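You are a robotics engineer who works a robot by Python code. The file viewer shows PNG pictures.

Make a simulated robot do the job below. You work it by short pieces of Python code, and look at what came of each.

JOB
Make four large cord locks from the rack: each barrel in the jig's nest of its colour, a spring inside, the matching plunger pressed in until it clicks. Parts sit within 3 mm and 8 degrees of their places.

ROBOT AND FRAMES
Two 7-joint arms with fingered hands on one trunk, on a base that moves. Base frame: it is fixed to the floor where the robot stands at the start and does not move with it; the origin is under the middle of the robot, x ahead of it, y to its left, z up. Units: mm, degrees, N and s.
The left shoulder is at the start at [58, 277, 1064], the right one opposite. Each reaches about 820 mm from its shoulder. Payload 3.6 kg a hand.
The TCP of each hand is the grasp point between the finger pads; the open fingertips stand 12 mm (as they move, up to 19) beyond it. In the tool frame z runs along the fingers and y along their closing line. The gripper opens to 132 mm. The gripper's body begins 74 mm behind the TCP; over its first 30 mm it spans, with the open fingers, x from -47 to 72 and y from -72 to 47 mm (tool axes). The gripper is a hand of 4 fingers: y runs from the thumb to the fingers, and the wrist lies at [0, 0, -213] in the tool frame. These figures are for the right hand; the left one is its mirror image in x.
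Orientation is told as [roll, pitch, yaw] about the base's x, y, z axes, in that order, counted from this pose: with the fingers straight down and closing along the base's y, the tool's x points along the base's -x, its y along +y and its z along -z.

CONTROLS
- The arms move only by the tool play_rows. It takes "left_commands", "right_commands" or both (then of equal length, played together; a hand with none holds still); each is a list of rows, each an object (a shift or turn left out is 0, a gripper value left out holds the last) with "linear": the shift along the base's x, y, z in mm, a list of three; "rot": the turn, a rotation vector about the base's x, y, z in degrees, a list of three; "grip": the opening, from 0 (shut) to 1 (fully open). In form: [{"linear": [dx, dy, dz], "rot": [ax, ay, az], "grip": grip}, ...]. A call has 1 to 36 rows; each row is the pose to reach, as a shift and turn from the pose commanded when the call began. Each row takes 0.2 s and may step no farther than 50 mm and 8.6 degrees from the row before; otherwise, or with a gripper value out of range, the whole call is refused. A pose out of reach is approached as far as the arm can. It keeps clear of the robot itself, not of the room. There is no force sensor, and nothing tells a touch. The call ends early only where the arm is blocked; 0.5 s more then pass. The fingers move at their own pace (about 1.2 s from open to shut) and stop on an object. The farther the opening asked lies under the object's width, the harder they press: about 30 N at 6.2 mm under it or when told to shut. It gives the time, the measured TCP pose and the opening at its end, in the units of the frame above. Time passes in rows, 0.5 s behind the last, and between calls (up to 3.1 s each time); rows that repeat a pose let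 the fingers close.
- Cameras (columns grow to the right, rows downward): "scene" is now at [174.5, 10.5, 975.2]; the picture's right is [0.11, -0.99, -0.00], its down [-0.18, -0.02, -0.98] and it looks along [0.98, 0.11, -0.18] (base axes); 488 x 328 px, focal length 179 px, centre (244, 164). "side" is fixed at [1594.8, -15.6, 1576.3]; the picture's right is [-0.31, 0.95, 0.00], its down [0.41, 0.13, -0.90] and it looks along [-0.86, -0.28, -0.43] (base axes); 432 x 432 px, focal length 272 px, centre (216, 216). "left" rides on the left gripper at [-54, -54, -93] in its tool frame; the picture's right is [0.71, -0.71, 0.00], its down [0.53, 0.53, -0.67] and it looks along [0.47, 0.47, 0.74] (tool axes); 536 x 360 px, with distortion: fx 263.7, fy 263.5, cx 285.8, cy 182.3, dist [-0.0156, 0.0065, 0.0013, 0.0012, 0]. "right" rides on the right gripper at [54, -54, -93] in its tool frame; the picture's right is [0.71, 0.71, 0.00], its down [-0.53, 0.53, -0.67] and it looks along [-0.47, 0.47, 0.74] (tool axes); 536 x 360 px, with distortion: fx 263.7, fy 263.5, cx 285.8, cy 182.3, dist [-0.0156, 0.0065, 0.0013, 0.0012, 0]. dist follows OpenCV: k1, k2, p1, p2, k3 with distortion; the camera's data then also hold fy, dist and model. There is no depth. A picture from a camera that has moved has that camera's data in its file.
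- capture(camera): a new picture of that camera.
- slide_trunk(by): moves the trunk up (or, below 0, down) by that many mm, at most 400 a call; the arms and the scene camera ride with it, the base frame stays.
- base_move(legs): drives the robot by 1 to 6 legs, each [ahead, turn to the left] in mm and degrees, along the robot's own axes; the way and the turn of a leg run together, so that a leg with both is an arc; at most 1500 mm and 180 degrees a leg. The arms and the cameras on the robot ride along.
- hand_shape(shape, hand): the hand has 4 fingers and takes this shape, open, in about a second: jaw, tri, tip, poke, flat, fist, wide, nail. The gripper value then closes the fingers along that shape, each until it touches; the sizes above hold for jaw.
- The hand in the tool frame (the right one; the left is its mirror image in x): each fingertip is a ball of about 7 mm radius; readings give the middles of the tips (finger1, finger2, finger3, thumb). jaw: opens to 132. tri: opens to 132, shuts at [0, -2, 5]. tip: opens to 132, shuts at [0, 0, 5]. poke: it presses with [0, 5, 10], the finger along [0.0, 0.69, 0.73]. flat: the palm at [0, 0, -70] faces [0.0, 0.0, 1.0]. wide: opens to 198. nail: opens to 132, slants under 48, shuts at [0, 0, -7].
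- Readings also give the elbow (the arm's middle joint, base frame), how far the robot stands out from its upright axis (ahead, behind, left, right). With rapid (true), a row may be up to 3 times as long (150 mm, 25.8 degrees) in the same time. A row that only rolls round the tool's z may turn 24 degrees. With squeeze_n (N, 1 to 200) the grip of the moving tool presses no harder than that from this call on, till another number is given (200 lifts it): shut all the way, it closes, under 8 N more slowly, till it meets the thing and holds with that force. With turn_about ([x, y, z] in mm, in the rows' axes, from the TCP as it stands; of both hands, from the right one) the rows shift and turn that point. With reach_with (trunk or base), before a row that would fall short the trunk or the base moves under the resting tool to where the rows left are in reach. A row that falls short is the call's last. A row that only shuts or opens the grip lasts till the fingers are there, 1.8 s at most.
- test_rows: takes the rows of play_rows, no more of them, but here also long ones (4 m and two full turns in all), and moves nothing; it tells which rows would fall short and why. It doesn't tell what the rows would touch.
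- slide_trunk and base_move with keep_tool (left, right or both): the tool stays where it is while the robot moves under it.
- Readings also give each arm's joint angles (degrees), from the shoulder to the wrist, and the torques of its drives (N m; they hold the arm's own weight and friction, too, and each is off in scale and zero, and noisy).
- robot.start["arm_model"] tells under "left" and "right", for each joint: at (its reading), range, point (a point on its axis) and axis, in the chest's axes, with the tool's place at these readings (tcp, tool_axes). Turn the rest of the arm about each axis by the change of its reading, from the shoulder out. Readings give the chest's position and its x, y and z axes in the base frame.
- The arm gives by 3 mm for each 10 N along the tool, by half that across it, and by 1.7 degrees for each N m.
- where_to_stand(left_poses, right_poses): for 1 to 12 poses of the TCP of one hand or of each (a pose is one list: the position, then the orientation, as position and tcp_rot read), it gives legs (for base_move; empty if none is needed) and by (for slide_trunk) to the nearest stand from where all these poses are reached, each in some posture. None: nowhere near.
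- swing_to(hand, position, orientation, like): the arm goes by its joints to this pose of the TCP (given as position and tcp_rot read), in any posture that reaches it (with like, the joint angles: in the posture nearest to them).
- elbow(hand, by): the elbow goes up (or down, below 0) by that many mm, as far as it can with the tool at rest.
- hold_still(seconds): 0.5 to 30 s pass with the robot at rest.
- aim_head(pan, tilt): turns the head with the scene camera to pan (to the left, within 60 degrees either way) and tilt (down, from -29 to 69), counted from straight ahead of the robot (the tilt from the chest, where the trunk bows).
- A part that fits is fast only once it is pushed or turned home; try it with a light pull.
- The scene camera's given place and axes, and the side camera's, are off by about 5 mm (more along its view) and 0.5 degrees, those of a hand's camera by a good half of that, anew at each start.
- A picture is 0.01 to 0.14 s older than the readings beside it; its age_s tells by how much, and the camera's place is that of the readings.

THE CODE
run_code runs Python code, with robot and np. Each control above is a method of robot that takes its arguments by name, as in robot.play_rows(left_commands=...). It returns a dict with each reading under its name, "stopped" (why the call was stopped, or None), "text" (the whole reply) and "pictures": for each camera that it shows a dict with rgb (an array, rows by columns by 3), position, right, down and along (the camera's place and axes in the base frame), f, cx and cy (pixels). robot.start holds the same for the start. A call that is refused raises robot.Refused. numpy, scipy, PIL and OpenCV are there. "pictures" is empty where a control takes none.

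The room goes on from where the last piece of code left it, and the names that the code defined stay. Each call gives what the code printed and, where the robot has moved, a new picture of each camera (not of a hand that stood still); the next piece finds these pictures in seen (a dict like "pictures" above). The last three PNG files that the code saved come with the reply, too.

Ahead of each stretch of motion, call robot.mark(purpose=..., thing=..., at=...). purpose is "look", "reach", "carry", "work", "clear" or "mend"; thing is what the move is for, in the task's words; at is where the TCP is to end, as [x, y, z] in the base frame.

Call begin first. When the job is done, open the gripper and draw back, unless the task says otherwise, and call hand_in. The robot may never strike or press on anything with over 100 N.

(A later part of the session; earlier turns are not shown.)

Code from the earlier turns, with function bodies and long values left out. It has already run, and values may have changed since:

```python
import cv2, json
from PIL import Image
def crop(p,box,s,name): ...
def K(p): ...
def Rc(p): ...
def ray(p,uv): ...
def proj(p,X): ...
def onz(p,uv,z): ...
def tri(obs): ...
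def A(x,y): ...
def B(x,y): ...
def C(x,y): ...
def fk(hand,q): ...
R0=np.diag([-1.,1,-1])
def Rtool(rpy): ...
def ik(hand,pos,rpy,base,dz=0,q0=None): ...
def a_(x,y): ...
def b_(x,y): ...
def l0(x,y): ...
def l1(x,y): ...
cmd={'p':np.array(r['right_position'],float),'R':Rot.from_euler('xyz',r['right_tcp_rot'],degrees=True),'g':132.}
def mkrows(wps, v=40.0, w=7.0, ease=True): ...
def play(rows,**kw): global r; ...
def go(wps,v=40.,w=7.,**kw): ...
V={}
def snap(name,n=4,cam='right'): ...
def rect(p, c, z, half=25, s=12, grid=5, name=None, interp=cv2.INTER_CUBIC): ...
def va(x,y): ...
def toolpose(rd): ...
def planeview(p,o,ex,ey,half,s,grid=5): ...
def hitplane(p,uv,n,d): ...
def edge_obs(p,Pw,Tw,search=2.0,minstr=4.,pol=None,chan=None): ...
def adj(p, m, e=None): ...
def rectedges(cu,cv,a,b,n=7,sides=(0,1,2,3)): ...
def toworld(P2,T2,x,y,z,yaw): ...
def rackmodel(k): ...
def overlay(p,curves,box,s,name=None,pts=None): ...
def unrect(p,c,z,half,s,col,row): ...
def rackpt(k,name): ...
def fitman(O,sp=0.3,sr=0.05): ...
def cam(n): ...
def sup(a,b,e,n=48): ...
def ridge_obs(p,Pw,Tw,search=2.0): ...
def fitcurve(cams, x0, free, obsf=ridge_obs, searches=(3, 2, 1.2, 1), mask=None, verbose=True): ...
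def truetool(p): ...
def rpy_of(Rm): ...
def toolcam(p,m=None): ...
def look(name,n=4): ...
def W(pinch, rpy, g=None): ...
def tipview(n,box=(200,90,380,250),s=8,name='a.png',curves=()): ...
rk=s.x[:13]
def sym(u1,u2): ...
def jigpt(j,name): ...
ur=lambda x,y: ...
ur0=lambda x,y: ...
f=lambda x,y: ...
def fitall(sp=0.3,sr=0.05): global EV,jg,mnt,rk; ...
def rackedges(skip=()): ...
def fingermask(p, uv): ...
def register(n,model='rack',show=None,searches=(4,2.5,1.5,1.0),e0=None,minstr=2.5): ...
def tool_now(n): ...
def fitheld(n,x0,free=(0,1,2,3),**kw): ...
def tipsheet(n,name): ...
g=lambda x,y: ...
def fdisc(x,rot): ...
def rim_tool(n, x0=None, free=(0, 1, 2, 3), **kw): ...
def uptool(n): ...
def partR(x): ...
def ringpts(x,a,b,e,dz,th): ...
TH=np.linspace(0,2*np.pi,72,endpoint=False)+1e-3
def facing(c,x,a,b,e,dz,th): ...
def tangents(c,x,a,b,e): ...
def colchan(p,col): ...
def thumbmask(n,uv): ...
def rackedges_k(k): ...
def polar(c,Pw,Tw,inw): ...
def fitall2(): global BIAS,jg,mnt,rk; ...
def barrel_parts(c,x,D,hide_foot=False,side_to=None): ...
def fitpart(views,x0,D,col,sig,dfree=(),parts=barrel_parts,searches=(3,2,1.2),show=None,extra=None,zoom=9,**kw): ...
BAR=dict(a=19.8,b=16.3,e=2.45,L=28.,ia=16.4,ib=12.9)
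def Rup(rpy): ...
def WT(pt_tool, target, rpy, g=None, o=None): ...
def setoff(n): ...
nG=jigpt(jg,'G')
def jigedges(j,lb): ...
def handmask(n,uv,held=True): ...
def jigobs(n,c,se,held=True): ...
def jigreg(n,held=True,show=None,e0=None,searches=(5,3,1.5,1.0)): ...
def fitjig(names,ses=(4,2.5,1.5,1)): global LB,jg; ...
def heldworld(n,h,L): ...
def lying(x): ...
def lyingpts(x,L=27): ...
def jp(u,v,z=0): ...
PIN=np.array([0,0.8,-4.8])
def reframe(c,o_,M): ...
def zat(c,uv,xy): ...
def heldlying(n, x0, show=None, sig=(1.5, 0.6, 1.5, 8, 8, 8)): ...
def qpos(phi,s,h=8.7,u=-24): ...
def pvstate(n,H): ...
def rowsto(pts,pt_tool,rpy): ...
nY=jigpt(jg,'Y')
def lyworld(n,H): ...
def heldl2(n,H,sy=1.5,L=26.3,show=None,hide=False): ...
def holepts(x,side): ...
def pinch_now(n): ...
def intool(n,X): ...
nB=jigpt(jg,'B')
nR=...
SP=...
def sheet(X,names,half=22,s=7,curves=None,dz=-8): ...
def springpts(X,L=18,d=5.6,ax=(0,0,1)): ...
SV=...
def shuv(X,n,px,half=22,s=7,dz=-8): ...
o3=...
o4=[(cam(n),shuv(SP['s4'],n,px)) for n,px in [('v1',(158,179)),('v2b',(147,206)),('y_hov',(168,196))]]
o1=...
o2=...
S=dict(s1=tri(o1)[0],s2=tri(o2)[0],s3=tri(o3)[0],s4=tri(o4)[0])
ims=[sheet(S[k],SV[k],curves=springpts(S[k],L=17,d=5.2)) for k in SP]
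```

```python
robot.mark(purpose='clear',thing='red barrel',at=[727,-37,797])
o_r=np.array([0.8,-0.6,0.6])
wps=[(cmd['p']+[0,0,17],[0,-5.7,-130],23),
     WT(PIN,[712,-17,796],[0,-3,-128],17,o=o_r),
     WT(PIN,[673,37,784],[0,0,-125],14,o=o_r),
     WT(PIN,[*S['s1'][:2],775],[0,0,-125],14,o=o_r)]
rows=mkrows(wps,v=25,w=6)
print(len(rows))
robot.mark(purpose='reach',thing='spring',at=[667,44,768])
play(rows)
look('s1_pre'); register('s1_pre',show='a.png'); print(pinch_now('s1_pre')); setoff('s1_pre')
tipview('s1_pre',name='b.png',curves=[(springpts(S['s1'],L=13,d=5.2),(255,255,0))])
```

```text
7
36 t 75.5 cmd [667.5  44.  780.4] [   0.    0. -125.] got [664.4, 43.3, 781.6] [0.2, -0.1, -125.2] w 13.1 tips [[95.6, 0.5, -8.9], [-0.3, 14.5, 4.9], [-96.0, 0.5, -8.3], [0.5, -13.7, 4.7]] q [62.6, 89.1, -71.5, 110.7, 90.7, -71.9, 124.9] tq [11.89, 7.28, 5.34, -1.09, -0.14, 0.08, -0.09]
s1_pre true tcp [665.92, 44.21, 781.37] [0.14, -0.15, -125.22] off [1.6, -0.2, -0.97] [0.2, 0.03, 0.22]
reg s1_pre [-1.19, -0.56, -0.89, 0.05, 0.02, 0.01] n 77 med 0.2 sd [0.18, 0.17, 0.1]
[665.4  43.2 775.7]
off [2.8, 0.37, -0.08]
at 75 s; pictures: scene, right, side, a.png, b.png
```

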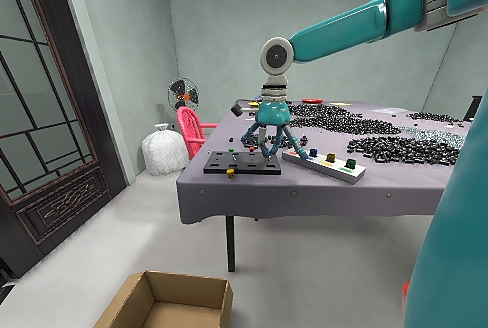

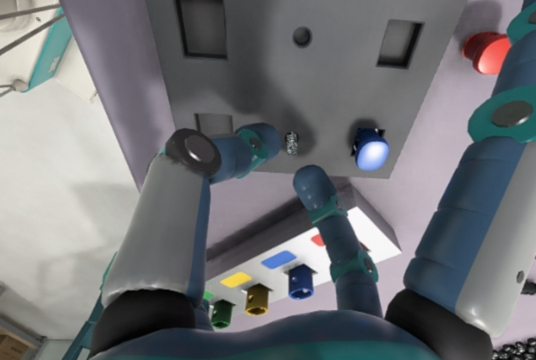

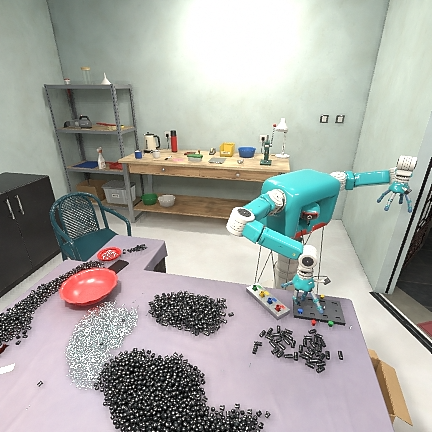

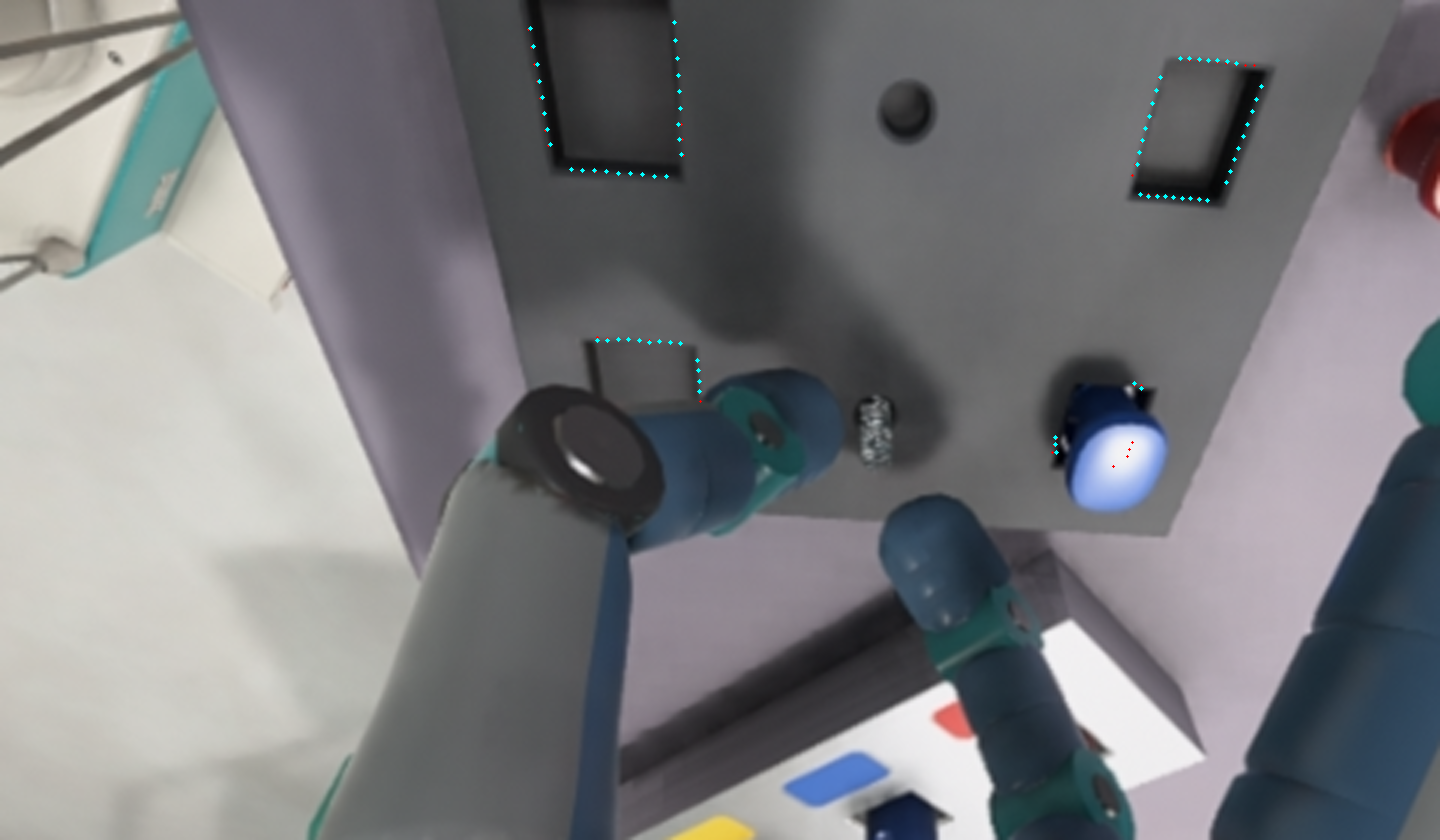

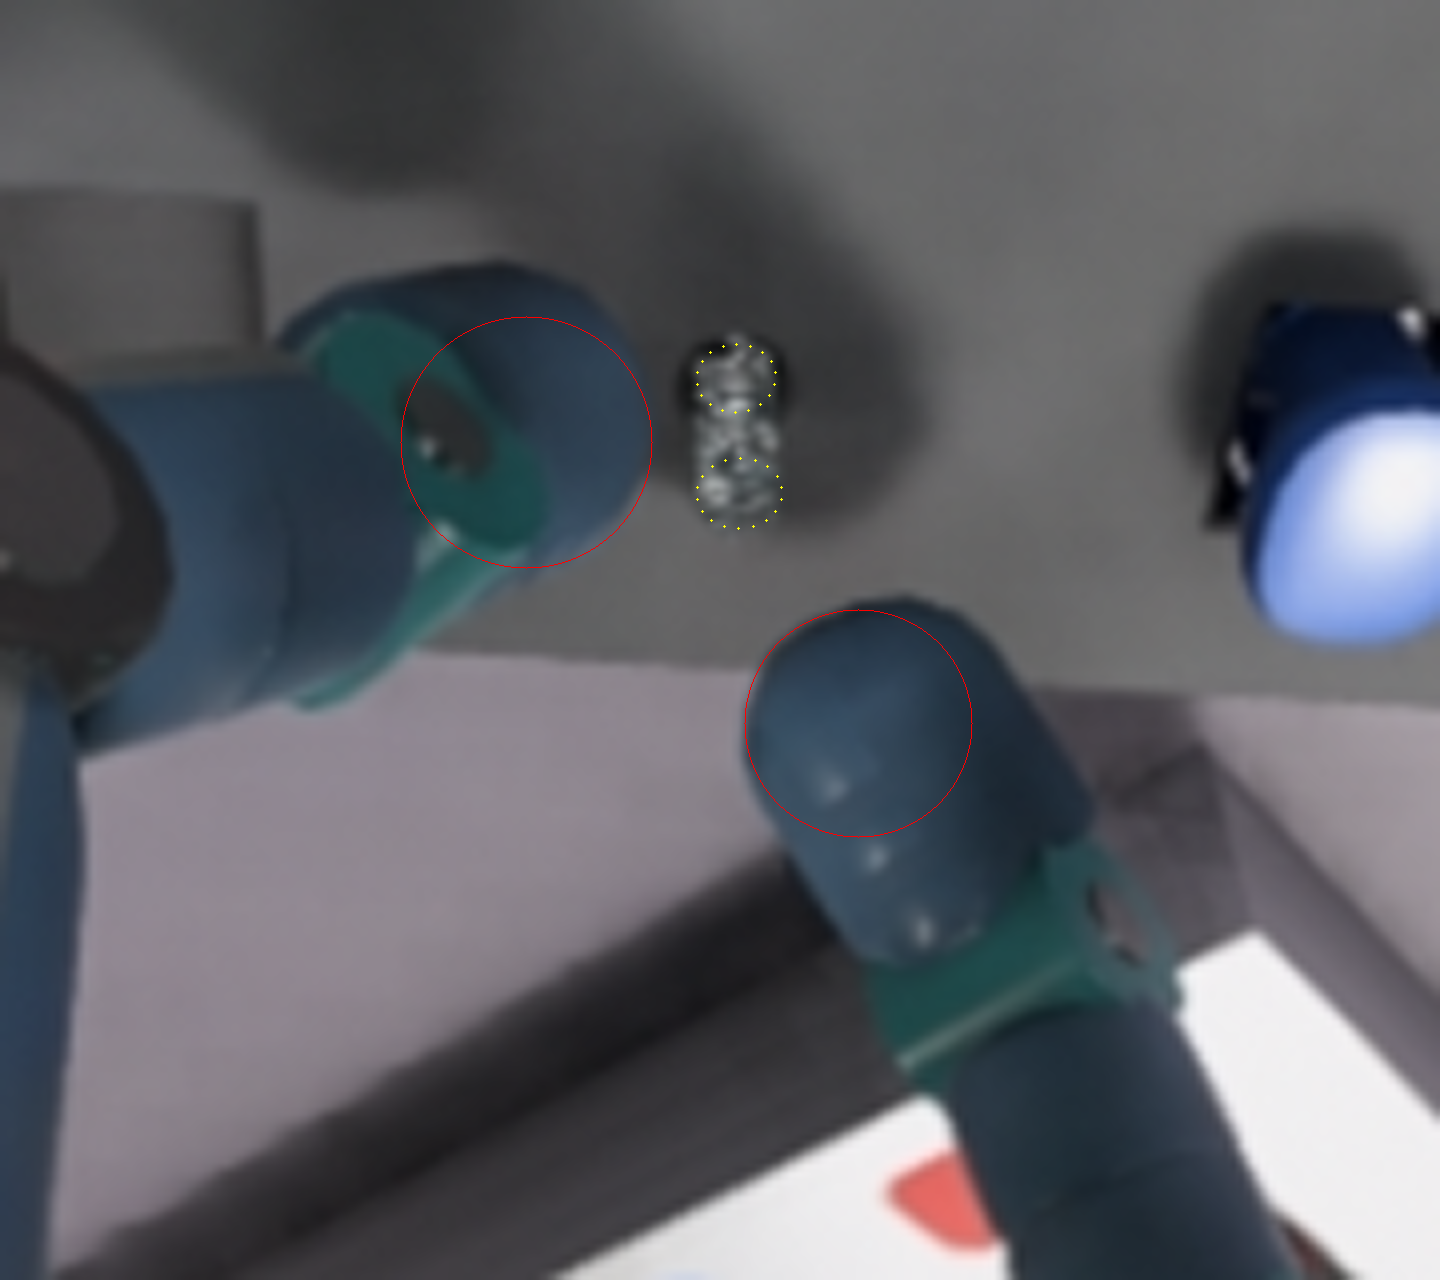

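```python
o=np.array([1.3,-0.4,0.6])
go([WT(PIN,[*S['s1'][:2],763.0],[0,0,-125],o=o)],v=7)
look('s1_at'); register('s1_at'); print(pinch_now('s1_at')); setoff('s1_at')
tipview('s1_at',name='b.png',curves=[(springpts(S['s1'],L=13,d=5.2),(255,255,0))])
```

```text
37 t 76.7 cmd [668.   44.2 768.4] [   0.    0. -125.] got [667.2, 43.7, 769.5] [0.2, -0.1, -125.2] w 13.0 tips [[96.0, 0.6, -9.9], [-0.3, 14.5, 4.9], [-96.0, 0.5, -8.3], [0.5, -13.7, 4.7]] q [61.4, 88.1, -71.9, 109.7, 89.7, -70.7, 124.6] tq [12.16, 7.65, 5.29, -0.95, -0.14, -0.05, -0.07]
s1_at true tcp [667.88, 43.57, 767.26] [0.1, -0.06, -125.2] off [0.14, 0.65, 1.14] [0.11, 0.05, 0.2]
reg s1_at [-0.43, -0.06, 0.97, 0.01, 0.03, -0.03] n 65 med 0.17 sd [0.16, 0.15, 0.09]
[668.1  43.  763.4]
off [0.57, 0.71, 0.18]
at 77 s; pictures: scene, right, side, b.png
```

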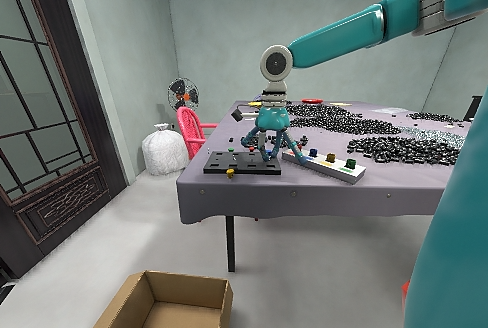

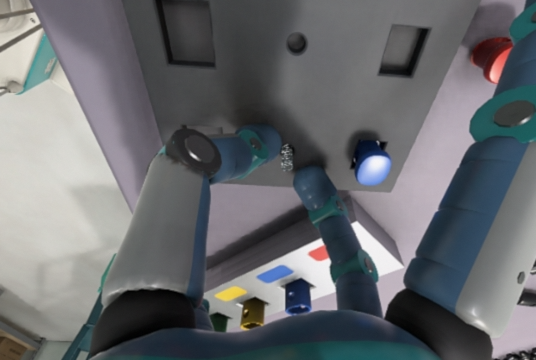

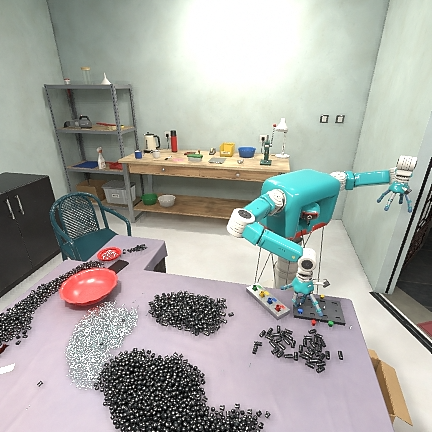

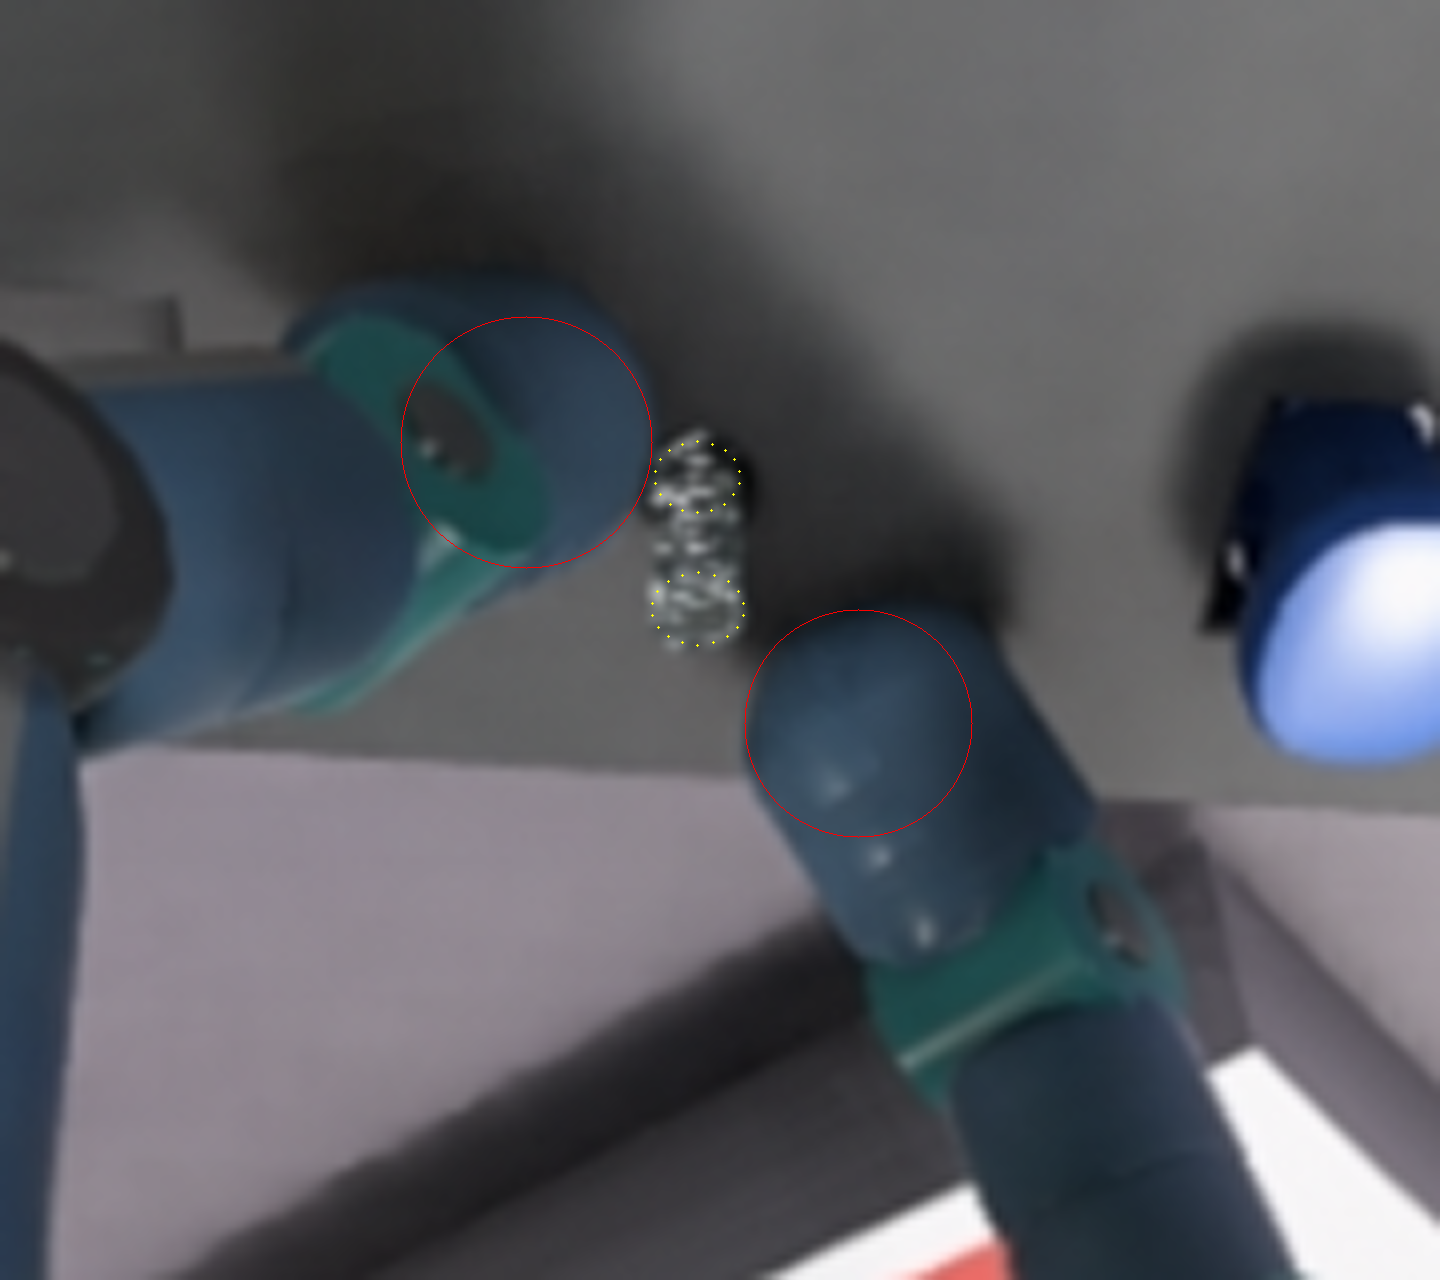

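```python
d=[-0.5,1.0,-0.3]
play([{'linear':d},{'linear':d,'grip':0.0}],squeeze_n=2)
look('s1_grip'); register('s1_grip'); print(pinch_now('s1_grip')); setoff('s1_grip')
tipview('s1_grip',name='b.png',curves=[(springpts(S['s1'],L=13,d=5.2),(255,255,0))])
```

```text
38 t 77.9 cmd [667.5  45.2 768.1] [   0.    0. -125.] got [666.7, 44.1, 769.6] [0.2, -0.1, -125.2] w 1.8 tips [[93.1, -0.8, -6.8], [-0.1, 7.5, 5.9], [-92.4, -0.3, -7.5], [-0.3, -8.0, 5.0]] q [61.5, 88.1, -71.9, 109.7, 89.6, -70.7, 124.7] tq [12.04, 7.82, 5.32, -0.81, -0.07, -0.02, -0.03]
s1_grip true tcp [667.41, 44.08, 767.35] [0.11, -0.05, -125.19] off [0.11, 1.14, 0.75] [0.11, 0.06, 0.19]
reg s1_grip [-0.43, -0.07, 0.94, 0.01, 0.02, -0.07] n 73 med 0.19 sd [0.17, 0.15, 0.09]
[667.6  43.5 763.5]
off [0.54, 1.21, -0.2]
at 78 s; pictures: scene, right, side, b.png
```

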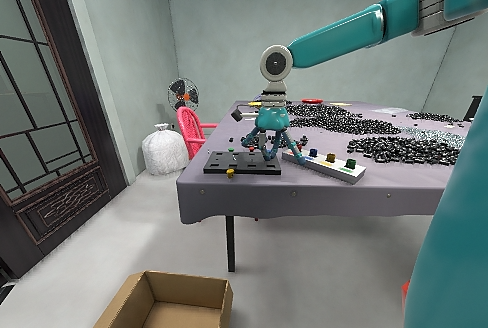

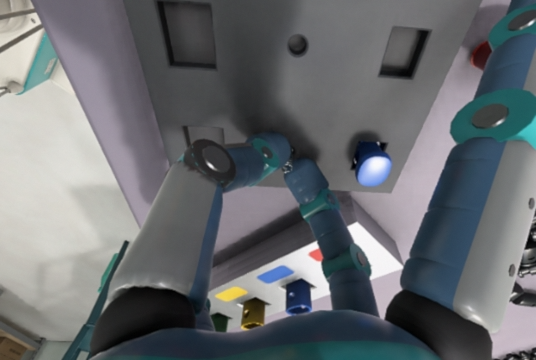

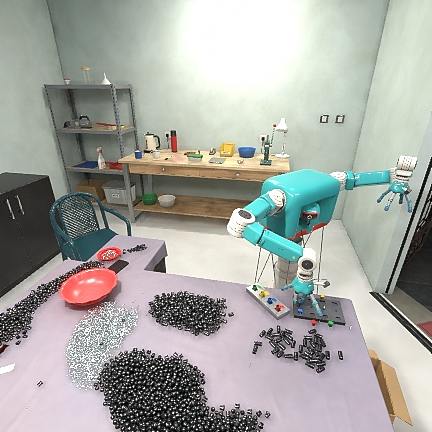

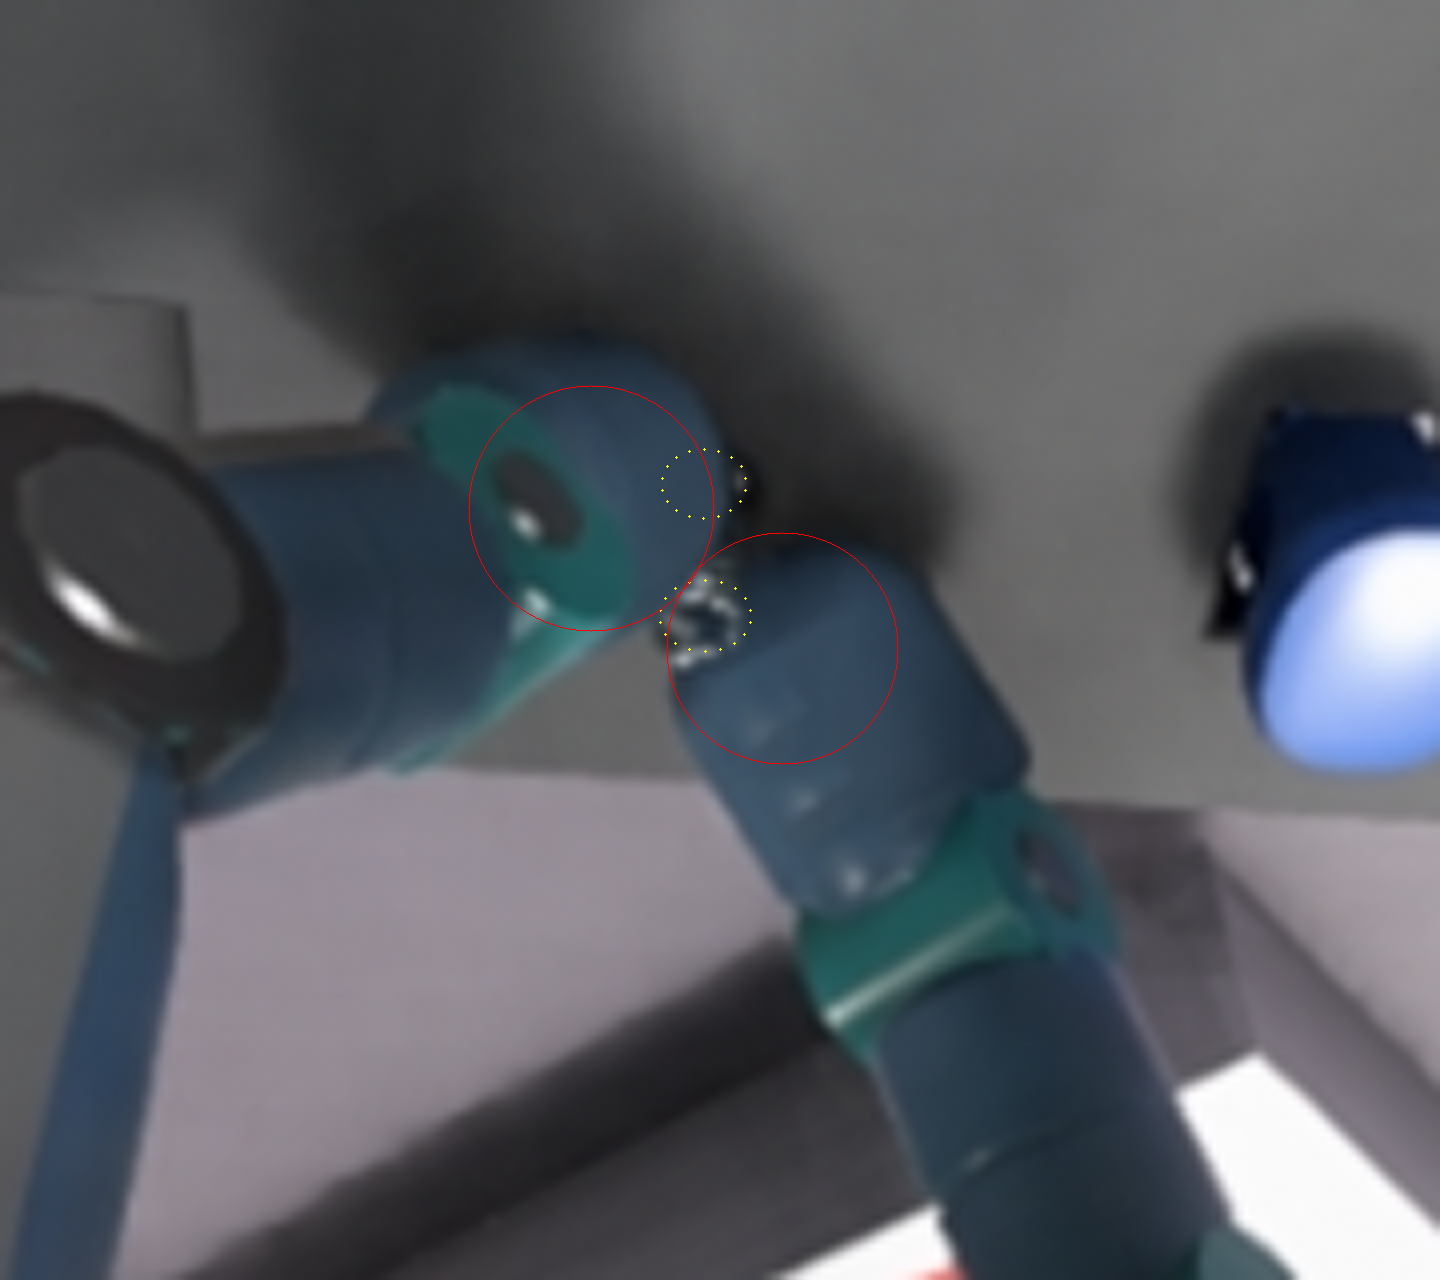

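```python
robot.mark(purpose='carry',thing='spring',at=[727,-39,790])
play([{'linear':[0,0,3]},{'linear':[0,0,8]},{'linear':[0,0,14]},{'linear':[0,0,19]}])
look('s1_l'); register('s1_l'); print(pinch_now('s1_l')); setoff('s1_l')
dz=pinch_now('s1_l')-pinch_now('s1_grip')
tipview('s1_l',name='b.png',curves=[(springpts(S['s1']+dz,L=19,d=5.2),(255,255,0))])
```

```text
39 t 79.2 cmd [667.5  45.2 787.1] [   0.    0. -125.] got [667.3, 44.3, 786.5] [0.2, -0.1, -125.2] w 0.8 tips [[89.0, -0.3, -2.7], [0.5, 8.0, 6.2], [-90.8, 0.2, -5.0], [-0.3, -8.0, 5.0]] q [62.8, 89.3, -70.7, 110.5, 91.3, -72.7, 124.5] tq [13.09, 7.32, 5.49, -1.06, -0.03, -0.14, -0.09]
s1_l true tcp [667.09, 46.14, 785.72] [0.05, 0.03, -125.2] off [0.43, -0.92, 1.38] [0.0, 0.05, 0.2]
reg s1_l [-0.72, -1.81, 0.4, 0.02, 0.03, -0.02] n 86 med 0.21 sd [0.19, 0.17, 0.1]
[667.   43.9 781.3]
off [1.15, 0.89, 0.98]
at 79 s; pictures: scene, right, side, b.png
```

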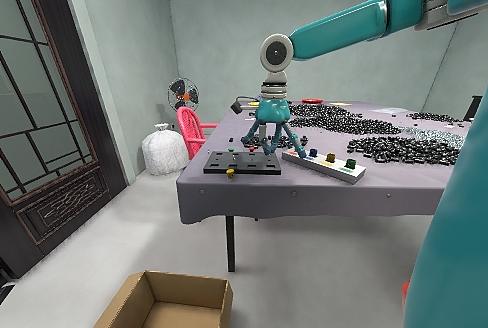

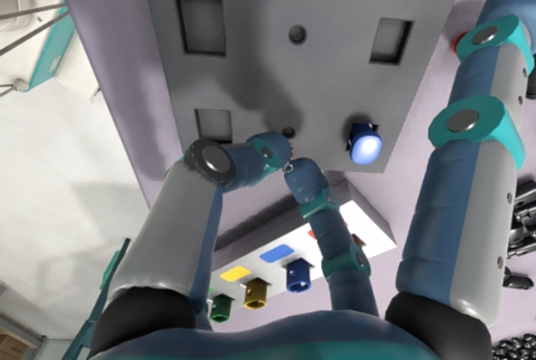

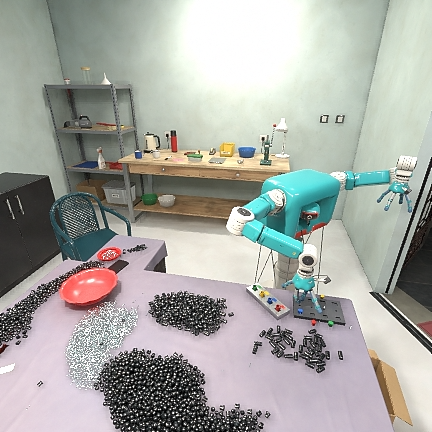

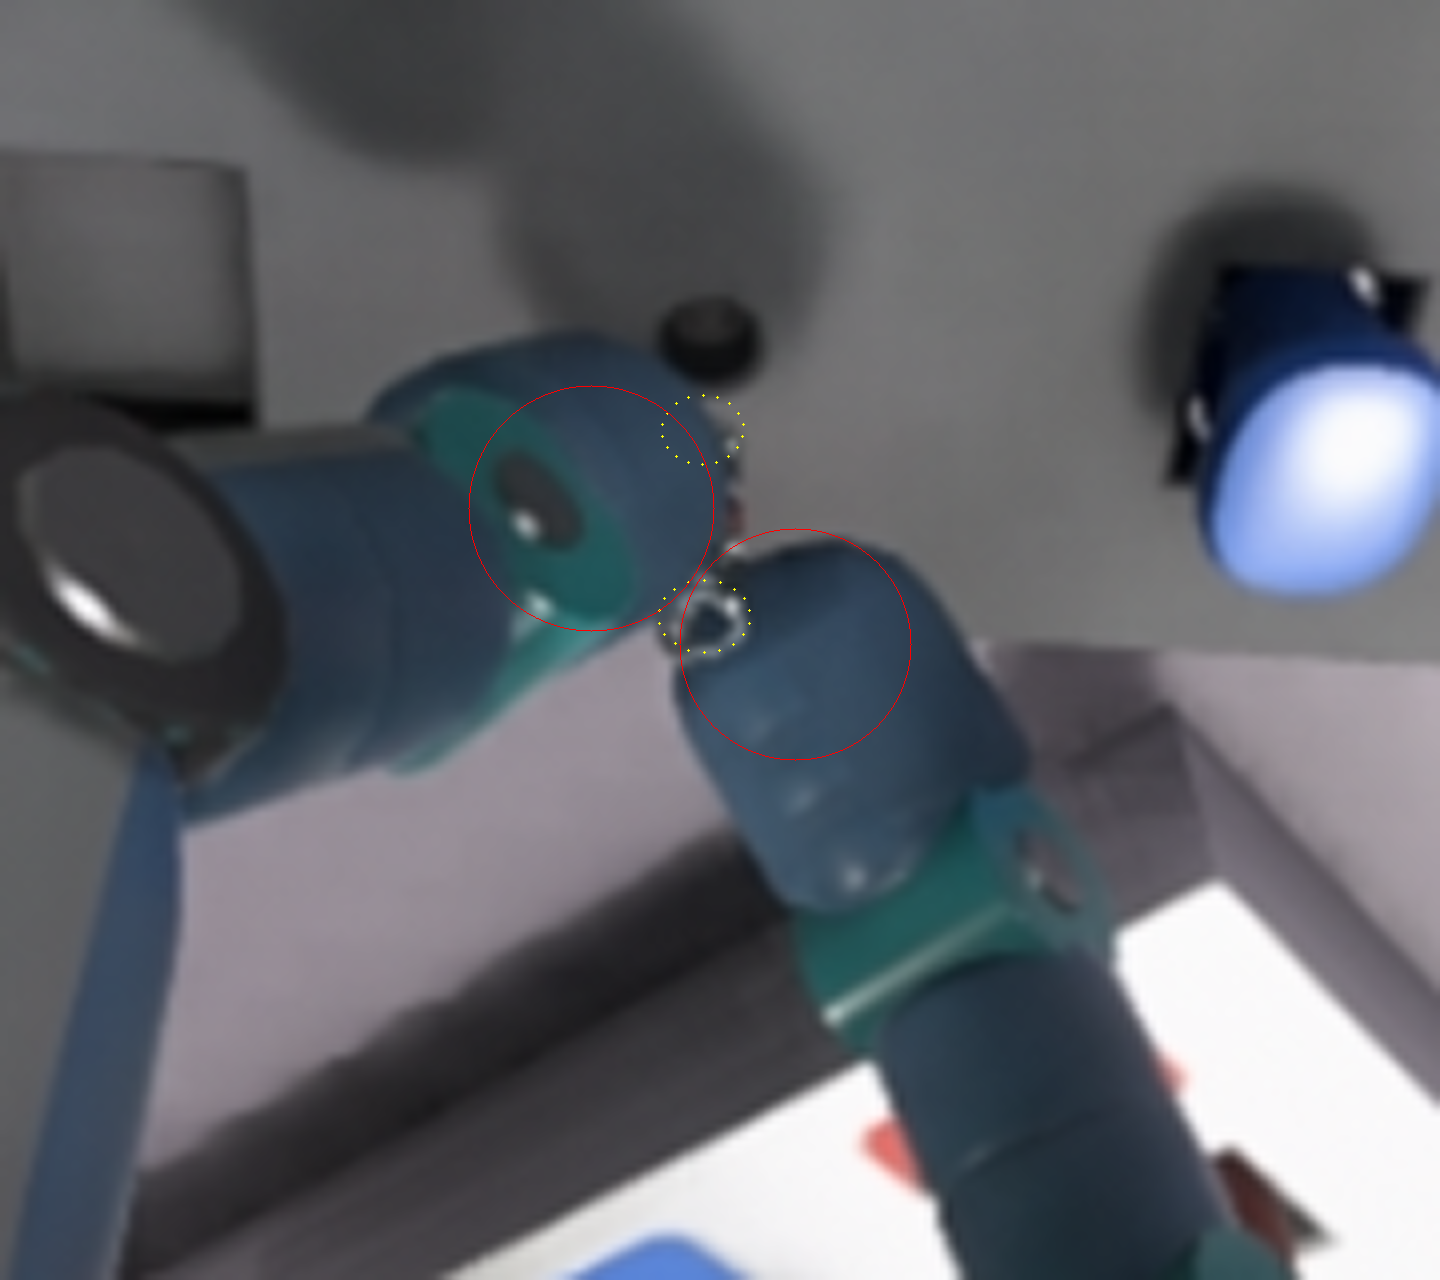

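```python
def ptool(n,X):
    t,Rm=tool_now(n); return (Rm@R0).T@(np.array(X)-t)
hs=ptool('s1_grip',S['s1']); print(hs)
FT=hs+[0,0,-19]
NB={'G':np.array([636.0,-149.3]),'Y':np.array([666.4,-112.3]),'B':np.array([696.7,-75.3]),'R':np.array([727.3,-38.6])}
print(nR,nB,nY,nG)
oj=np.array([1.3,-0.4,0.9])
go([WT(FT,[680,27,780],-125,o=oj),WT(FT,[716,-23,787],-125,o=oj),WT(FT,[*NB['R'],783],-125,o=oj)],v=22)
look('s1_hov'); jigreg('s1_hov',held=True,show='a.png'); setoff('s1_hov')
heldworld('s1_hov',np.r_[hs,0,0,0],19)
t,Rm=tool_now('s1_hov'); top=t+Rm@R0@hs
tipview('s1_hov',name='b.png',curves=[(springpts(top,L=19,d=5.2),(255,255,0)),(ringpts(np.r_[NB['R'],778,50.5,0,0],BAR['ia'],BAR['ib'],BAR['e'],0,TH)[0],(0,255,0))])
```

```text
[-0.4  0.2 -2.1]
[727.3 -38.4 761.4] [696.8 -75.4 761.4] [ 666.3 -112.5  761.4] [ 635.6 -149.5  761.1]
40 t 81.0 cmd [728.2 -39.2 805. ] [   0.    0. -125.] got [726.5, -41.4, 806.0] [0.1, -0.1, -125.2] w 0.8 tips [[89.0, -0.3, -2.7], [0.5, 8.0, 6.2], [-90.5, -0.5, -4.5], [-0.3, -8.0, 5.0]] q [57.2, 102.0, -70.1, 105.2, 99.3, -68.7, 105.3] tq [9.49, 9.29, 5.23, -1.73, -0.09, -0.02, 0.01]
s1_hov true tcp [727.39, -40.0, 804.72] [0.04, -0.09, -125.18] off [0.81, 0.85, 0.26] [0.1, -0.02, 0.18]
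jigreg s1_hov [-0.94, -1.13, -1.51, -0.05, -0.01, -0.01] n 155 med 0.2 sd [0.15, 0.14, 0.19]
off [1.76, 1.98, 1.77]
tcp [726.45, -41.13, 803.21] foot [726.84, -41.01, 782.13] top [726.84, -40.98, 801.13] yaw -125.2
at 81 s; pictures: scene, right, side, a.png, b.png
```

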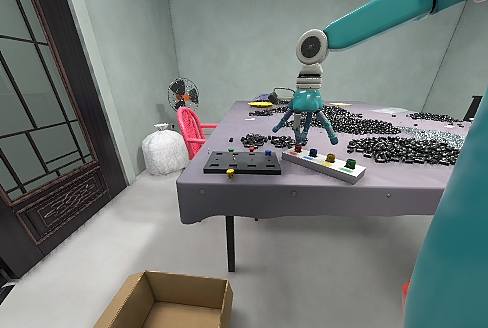

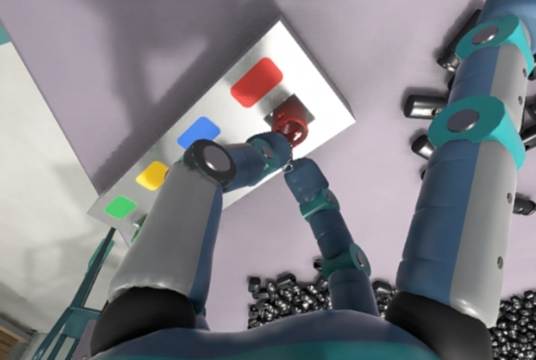

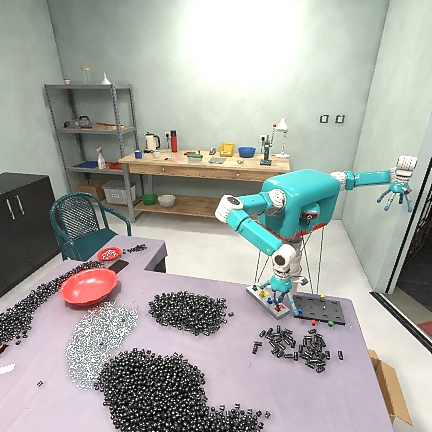

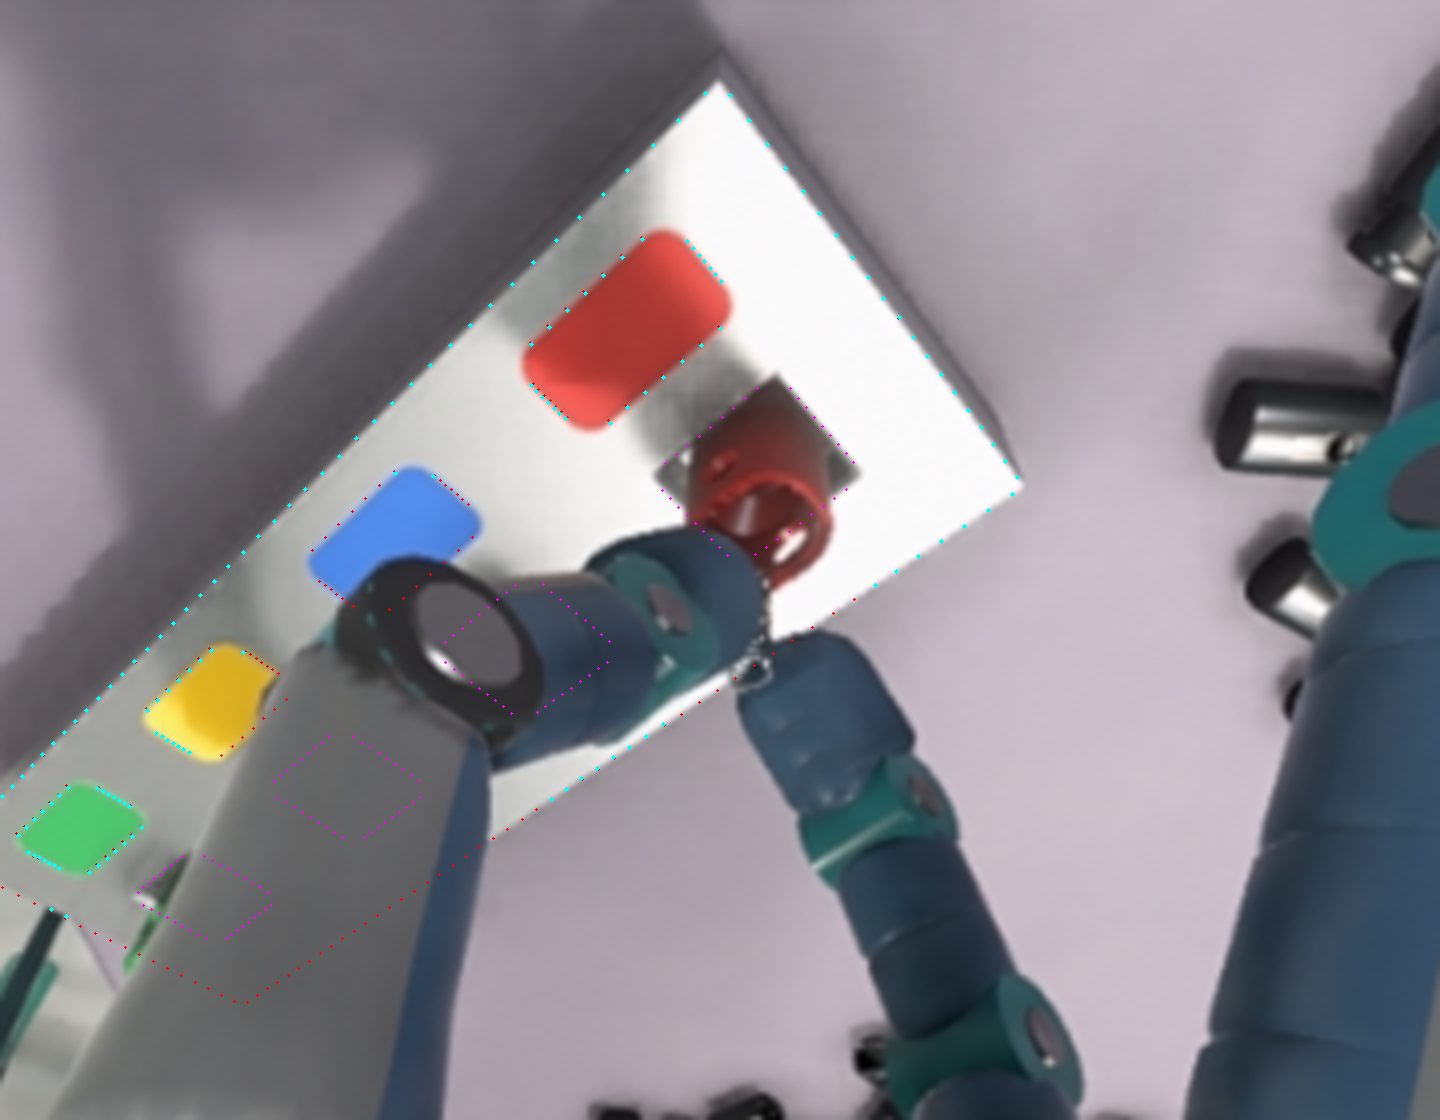

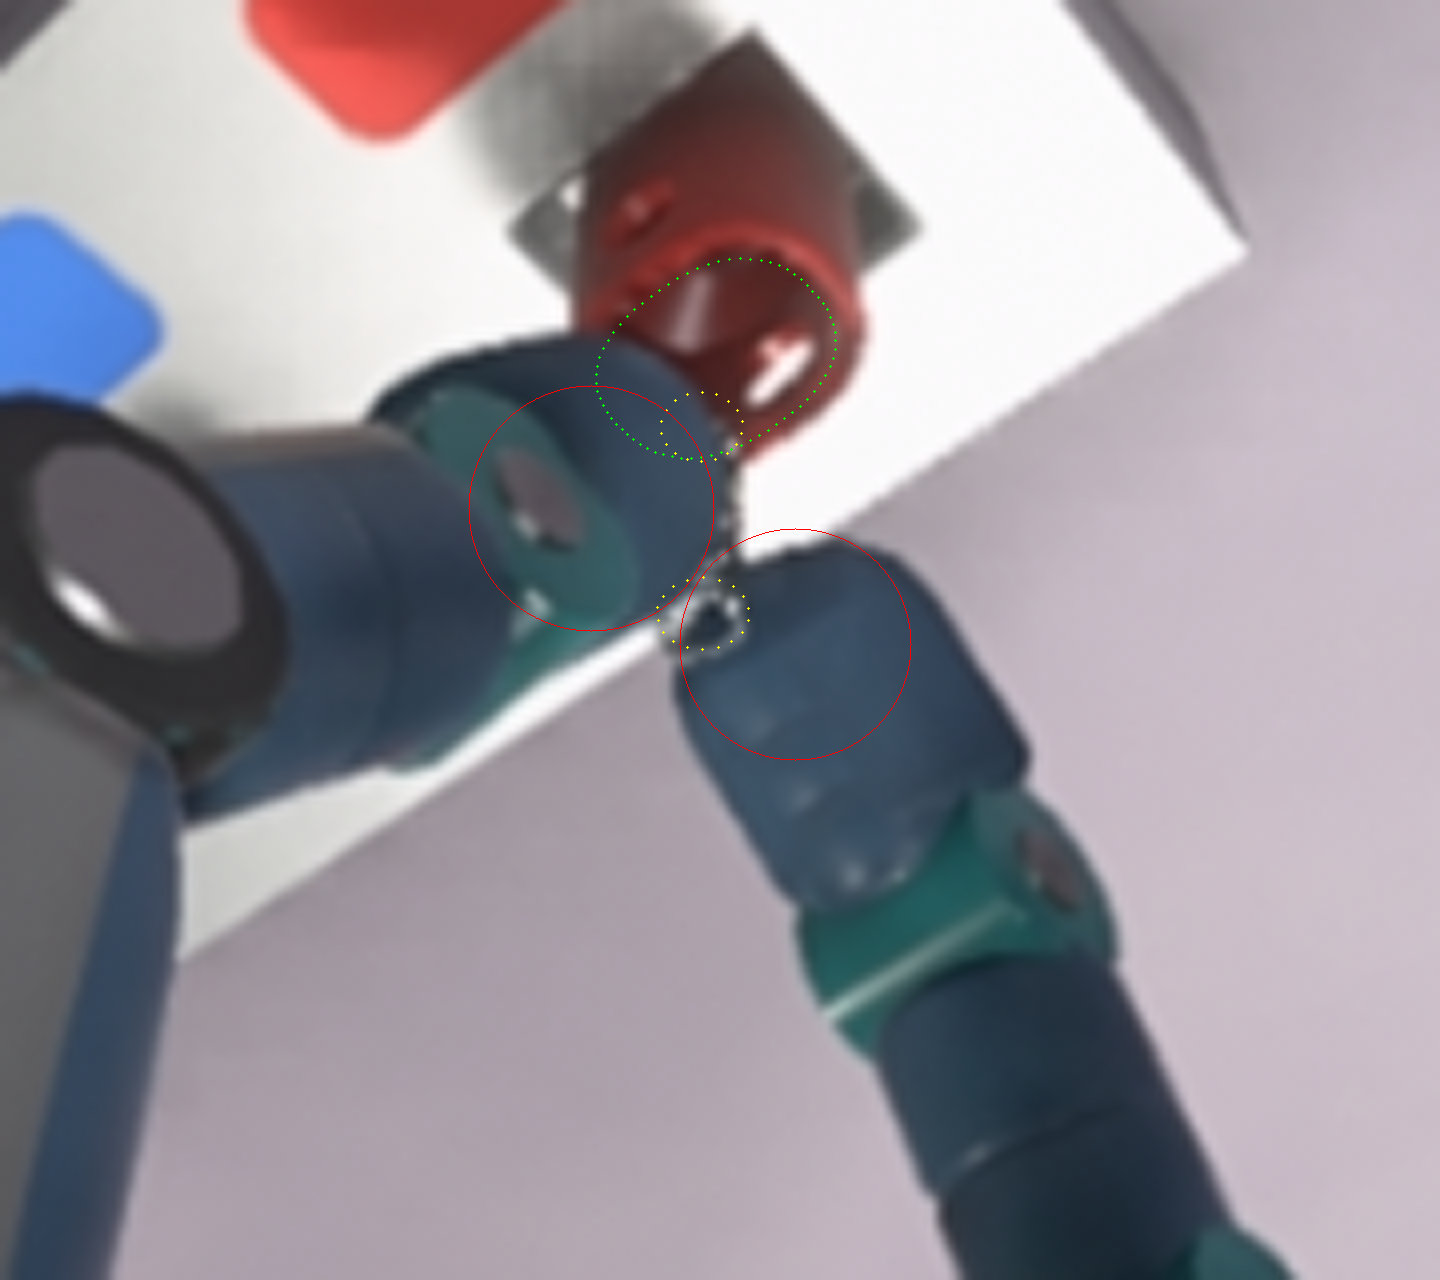

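```python
oj=np.array([1.3,0.3,1.0])
play(rowsto([[*NB['R'],780],[*NB['R'],775],[*NB['R'],771.5],[*NB['R'],769.8]],FT,[0,0,-125]) if False else
     [{'linear':(WT(FT,[*NB['R'],z],-125,o=oj)[0]-cmd['p']).tolist()} for z in (781,776,772,769.9)])
look('s1_in'); jigreg('s1_in',held=True); setoff('s1_in')
heldworld('s1_in',np.r_[hs,0,0,0],19)
t,Rm=tool_now('s1_in'); top=t+Rm@R0@hs
tipview('s1_in',name='b.png',curves=[(springpts(top,L=19,d=5.2),(255,255,0)),(ringpts(np.r_[NB['R'],778,50.5,0,0],BAR['a'],BAR['b'],BAR['e'],0,TH)[0],(0,255,0))])
```

```text
41 t 82.4 cmd [728.2 -38.5 792. ] [   0.    0. -125.] got [728.2, -38.3, 791.7] [0.2, -0.1, -125.2] w 0.9 tips [[89.0, -0.3, -2.7], [-0.2, 7.1, 5.9], [-90.5, -0.5, -4.5], [-0.3, -8.0, 5.0]] q [56.3, 100.6, -70.6, 104.6, 98.2, -67.4, 105.8] tq [9.6, 9.83, 5.14, -1.96, -0.02, -0.05, -0.07]
s1_in true tcp [728.24, -39.03, 791.5] [0.06, -0.16, -125.27] off [-0.03, 0.57, 0.48] [0.16, -0.04, 0.27]
jigreg s1_in [-1.41, 0.77, -1.17, -0.06, -0.01, 0.06] n 155 med 0.18 sd [0.14, 0.12, 0.18]
off [1.38, -0.2, 1.65]
tcp [726.82, -38.25, 790.33] foot [727.2, -38.16, 769.24] top [727.22, -38.1, 788.24] yaw -125.3
at 82 s; pictures: scene, right, side, b.png
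```

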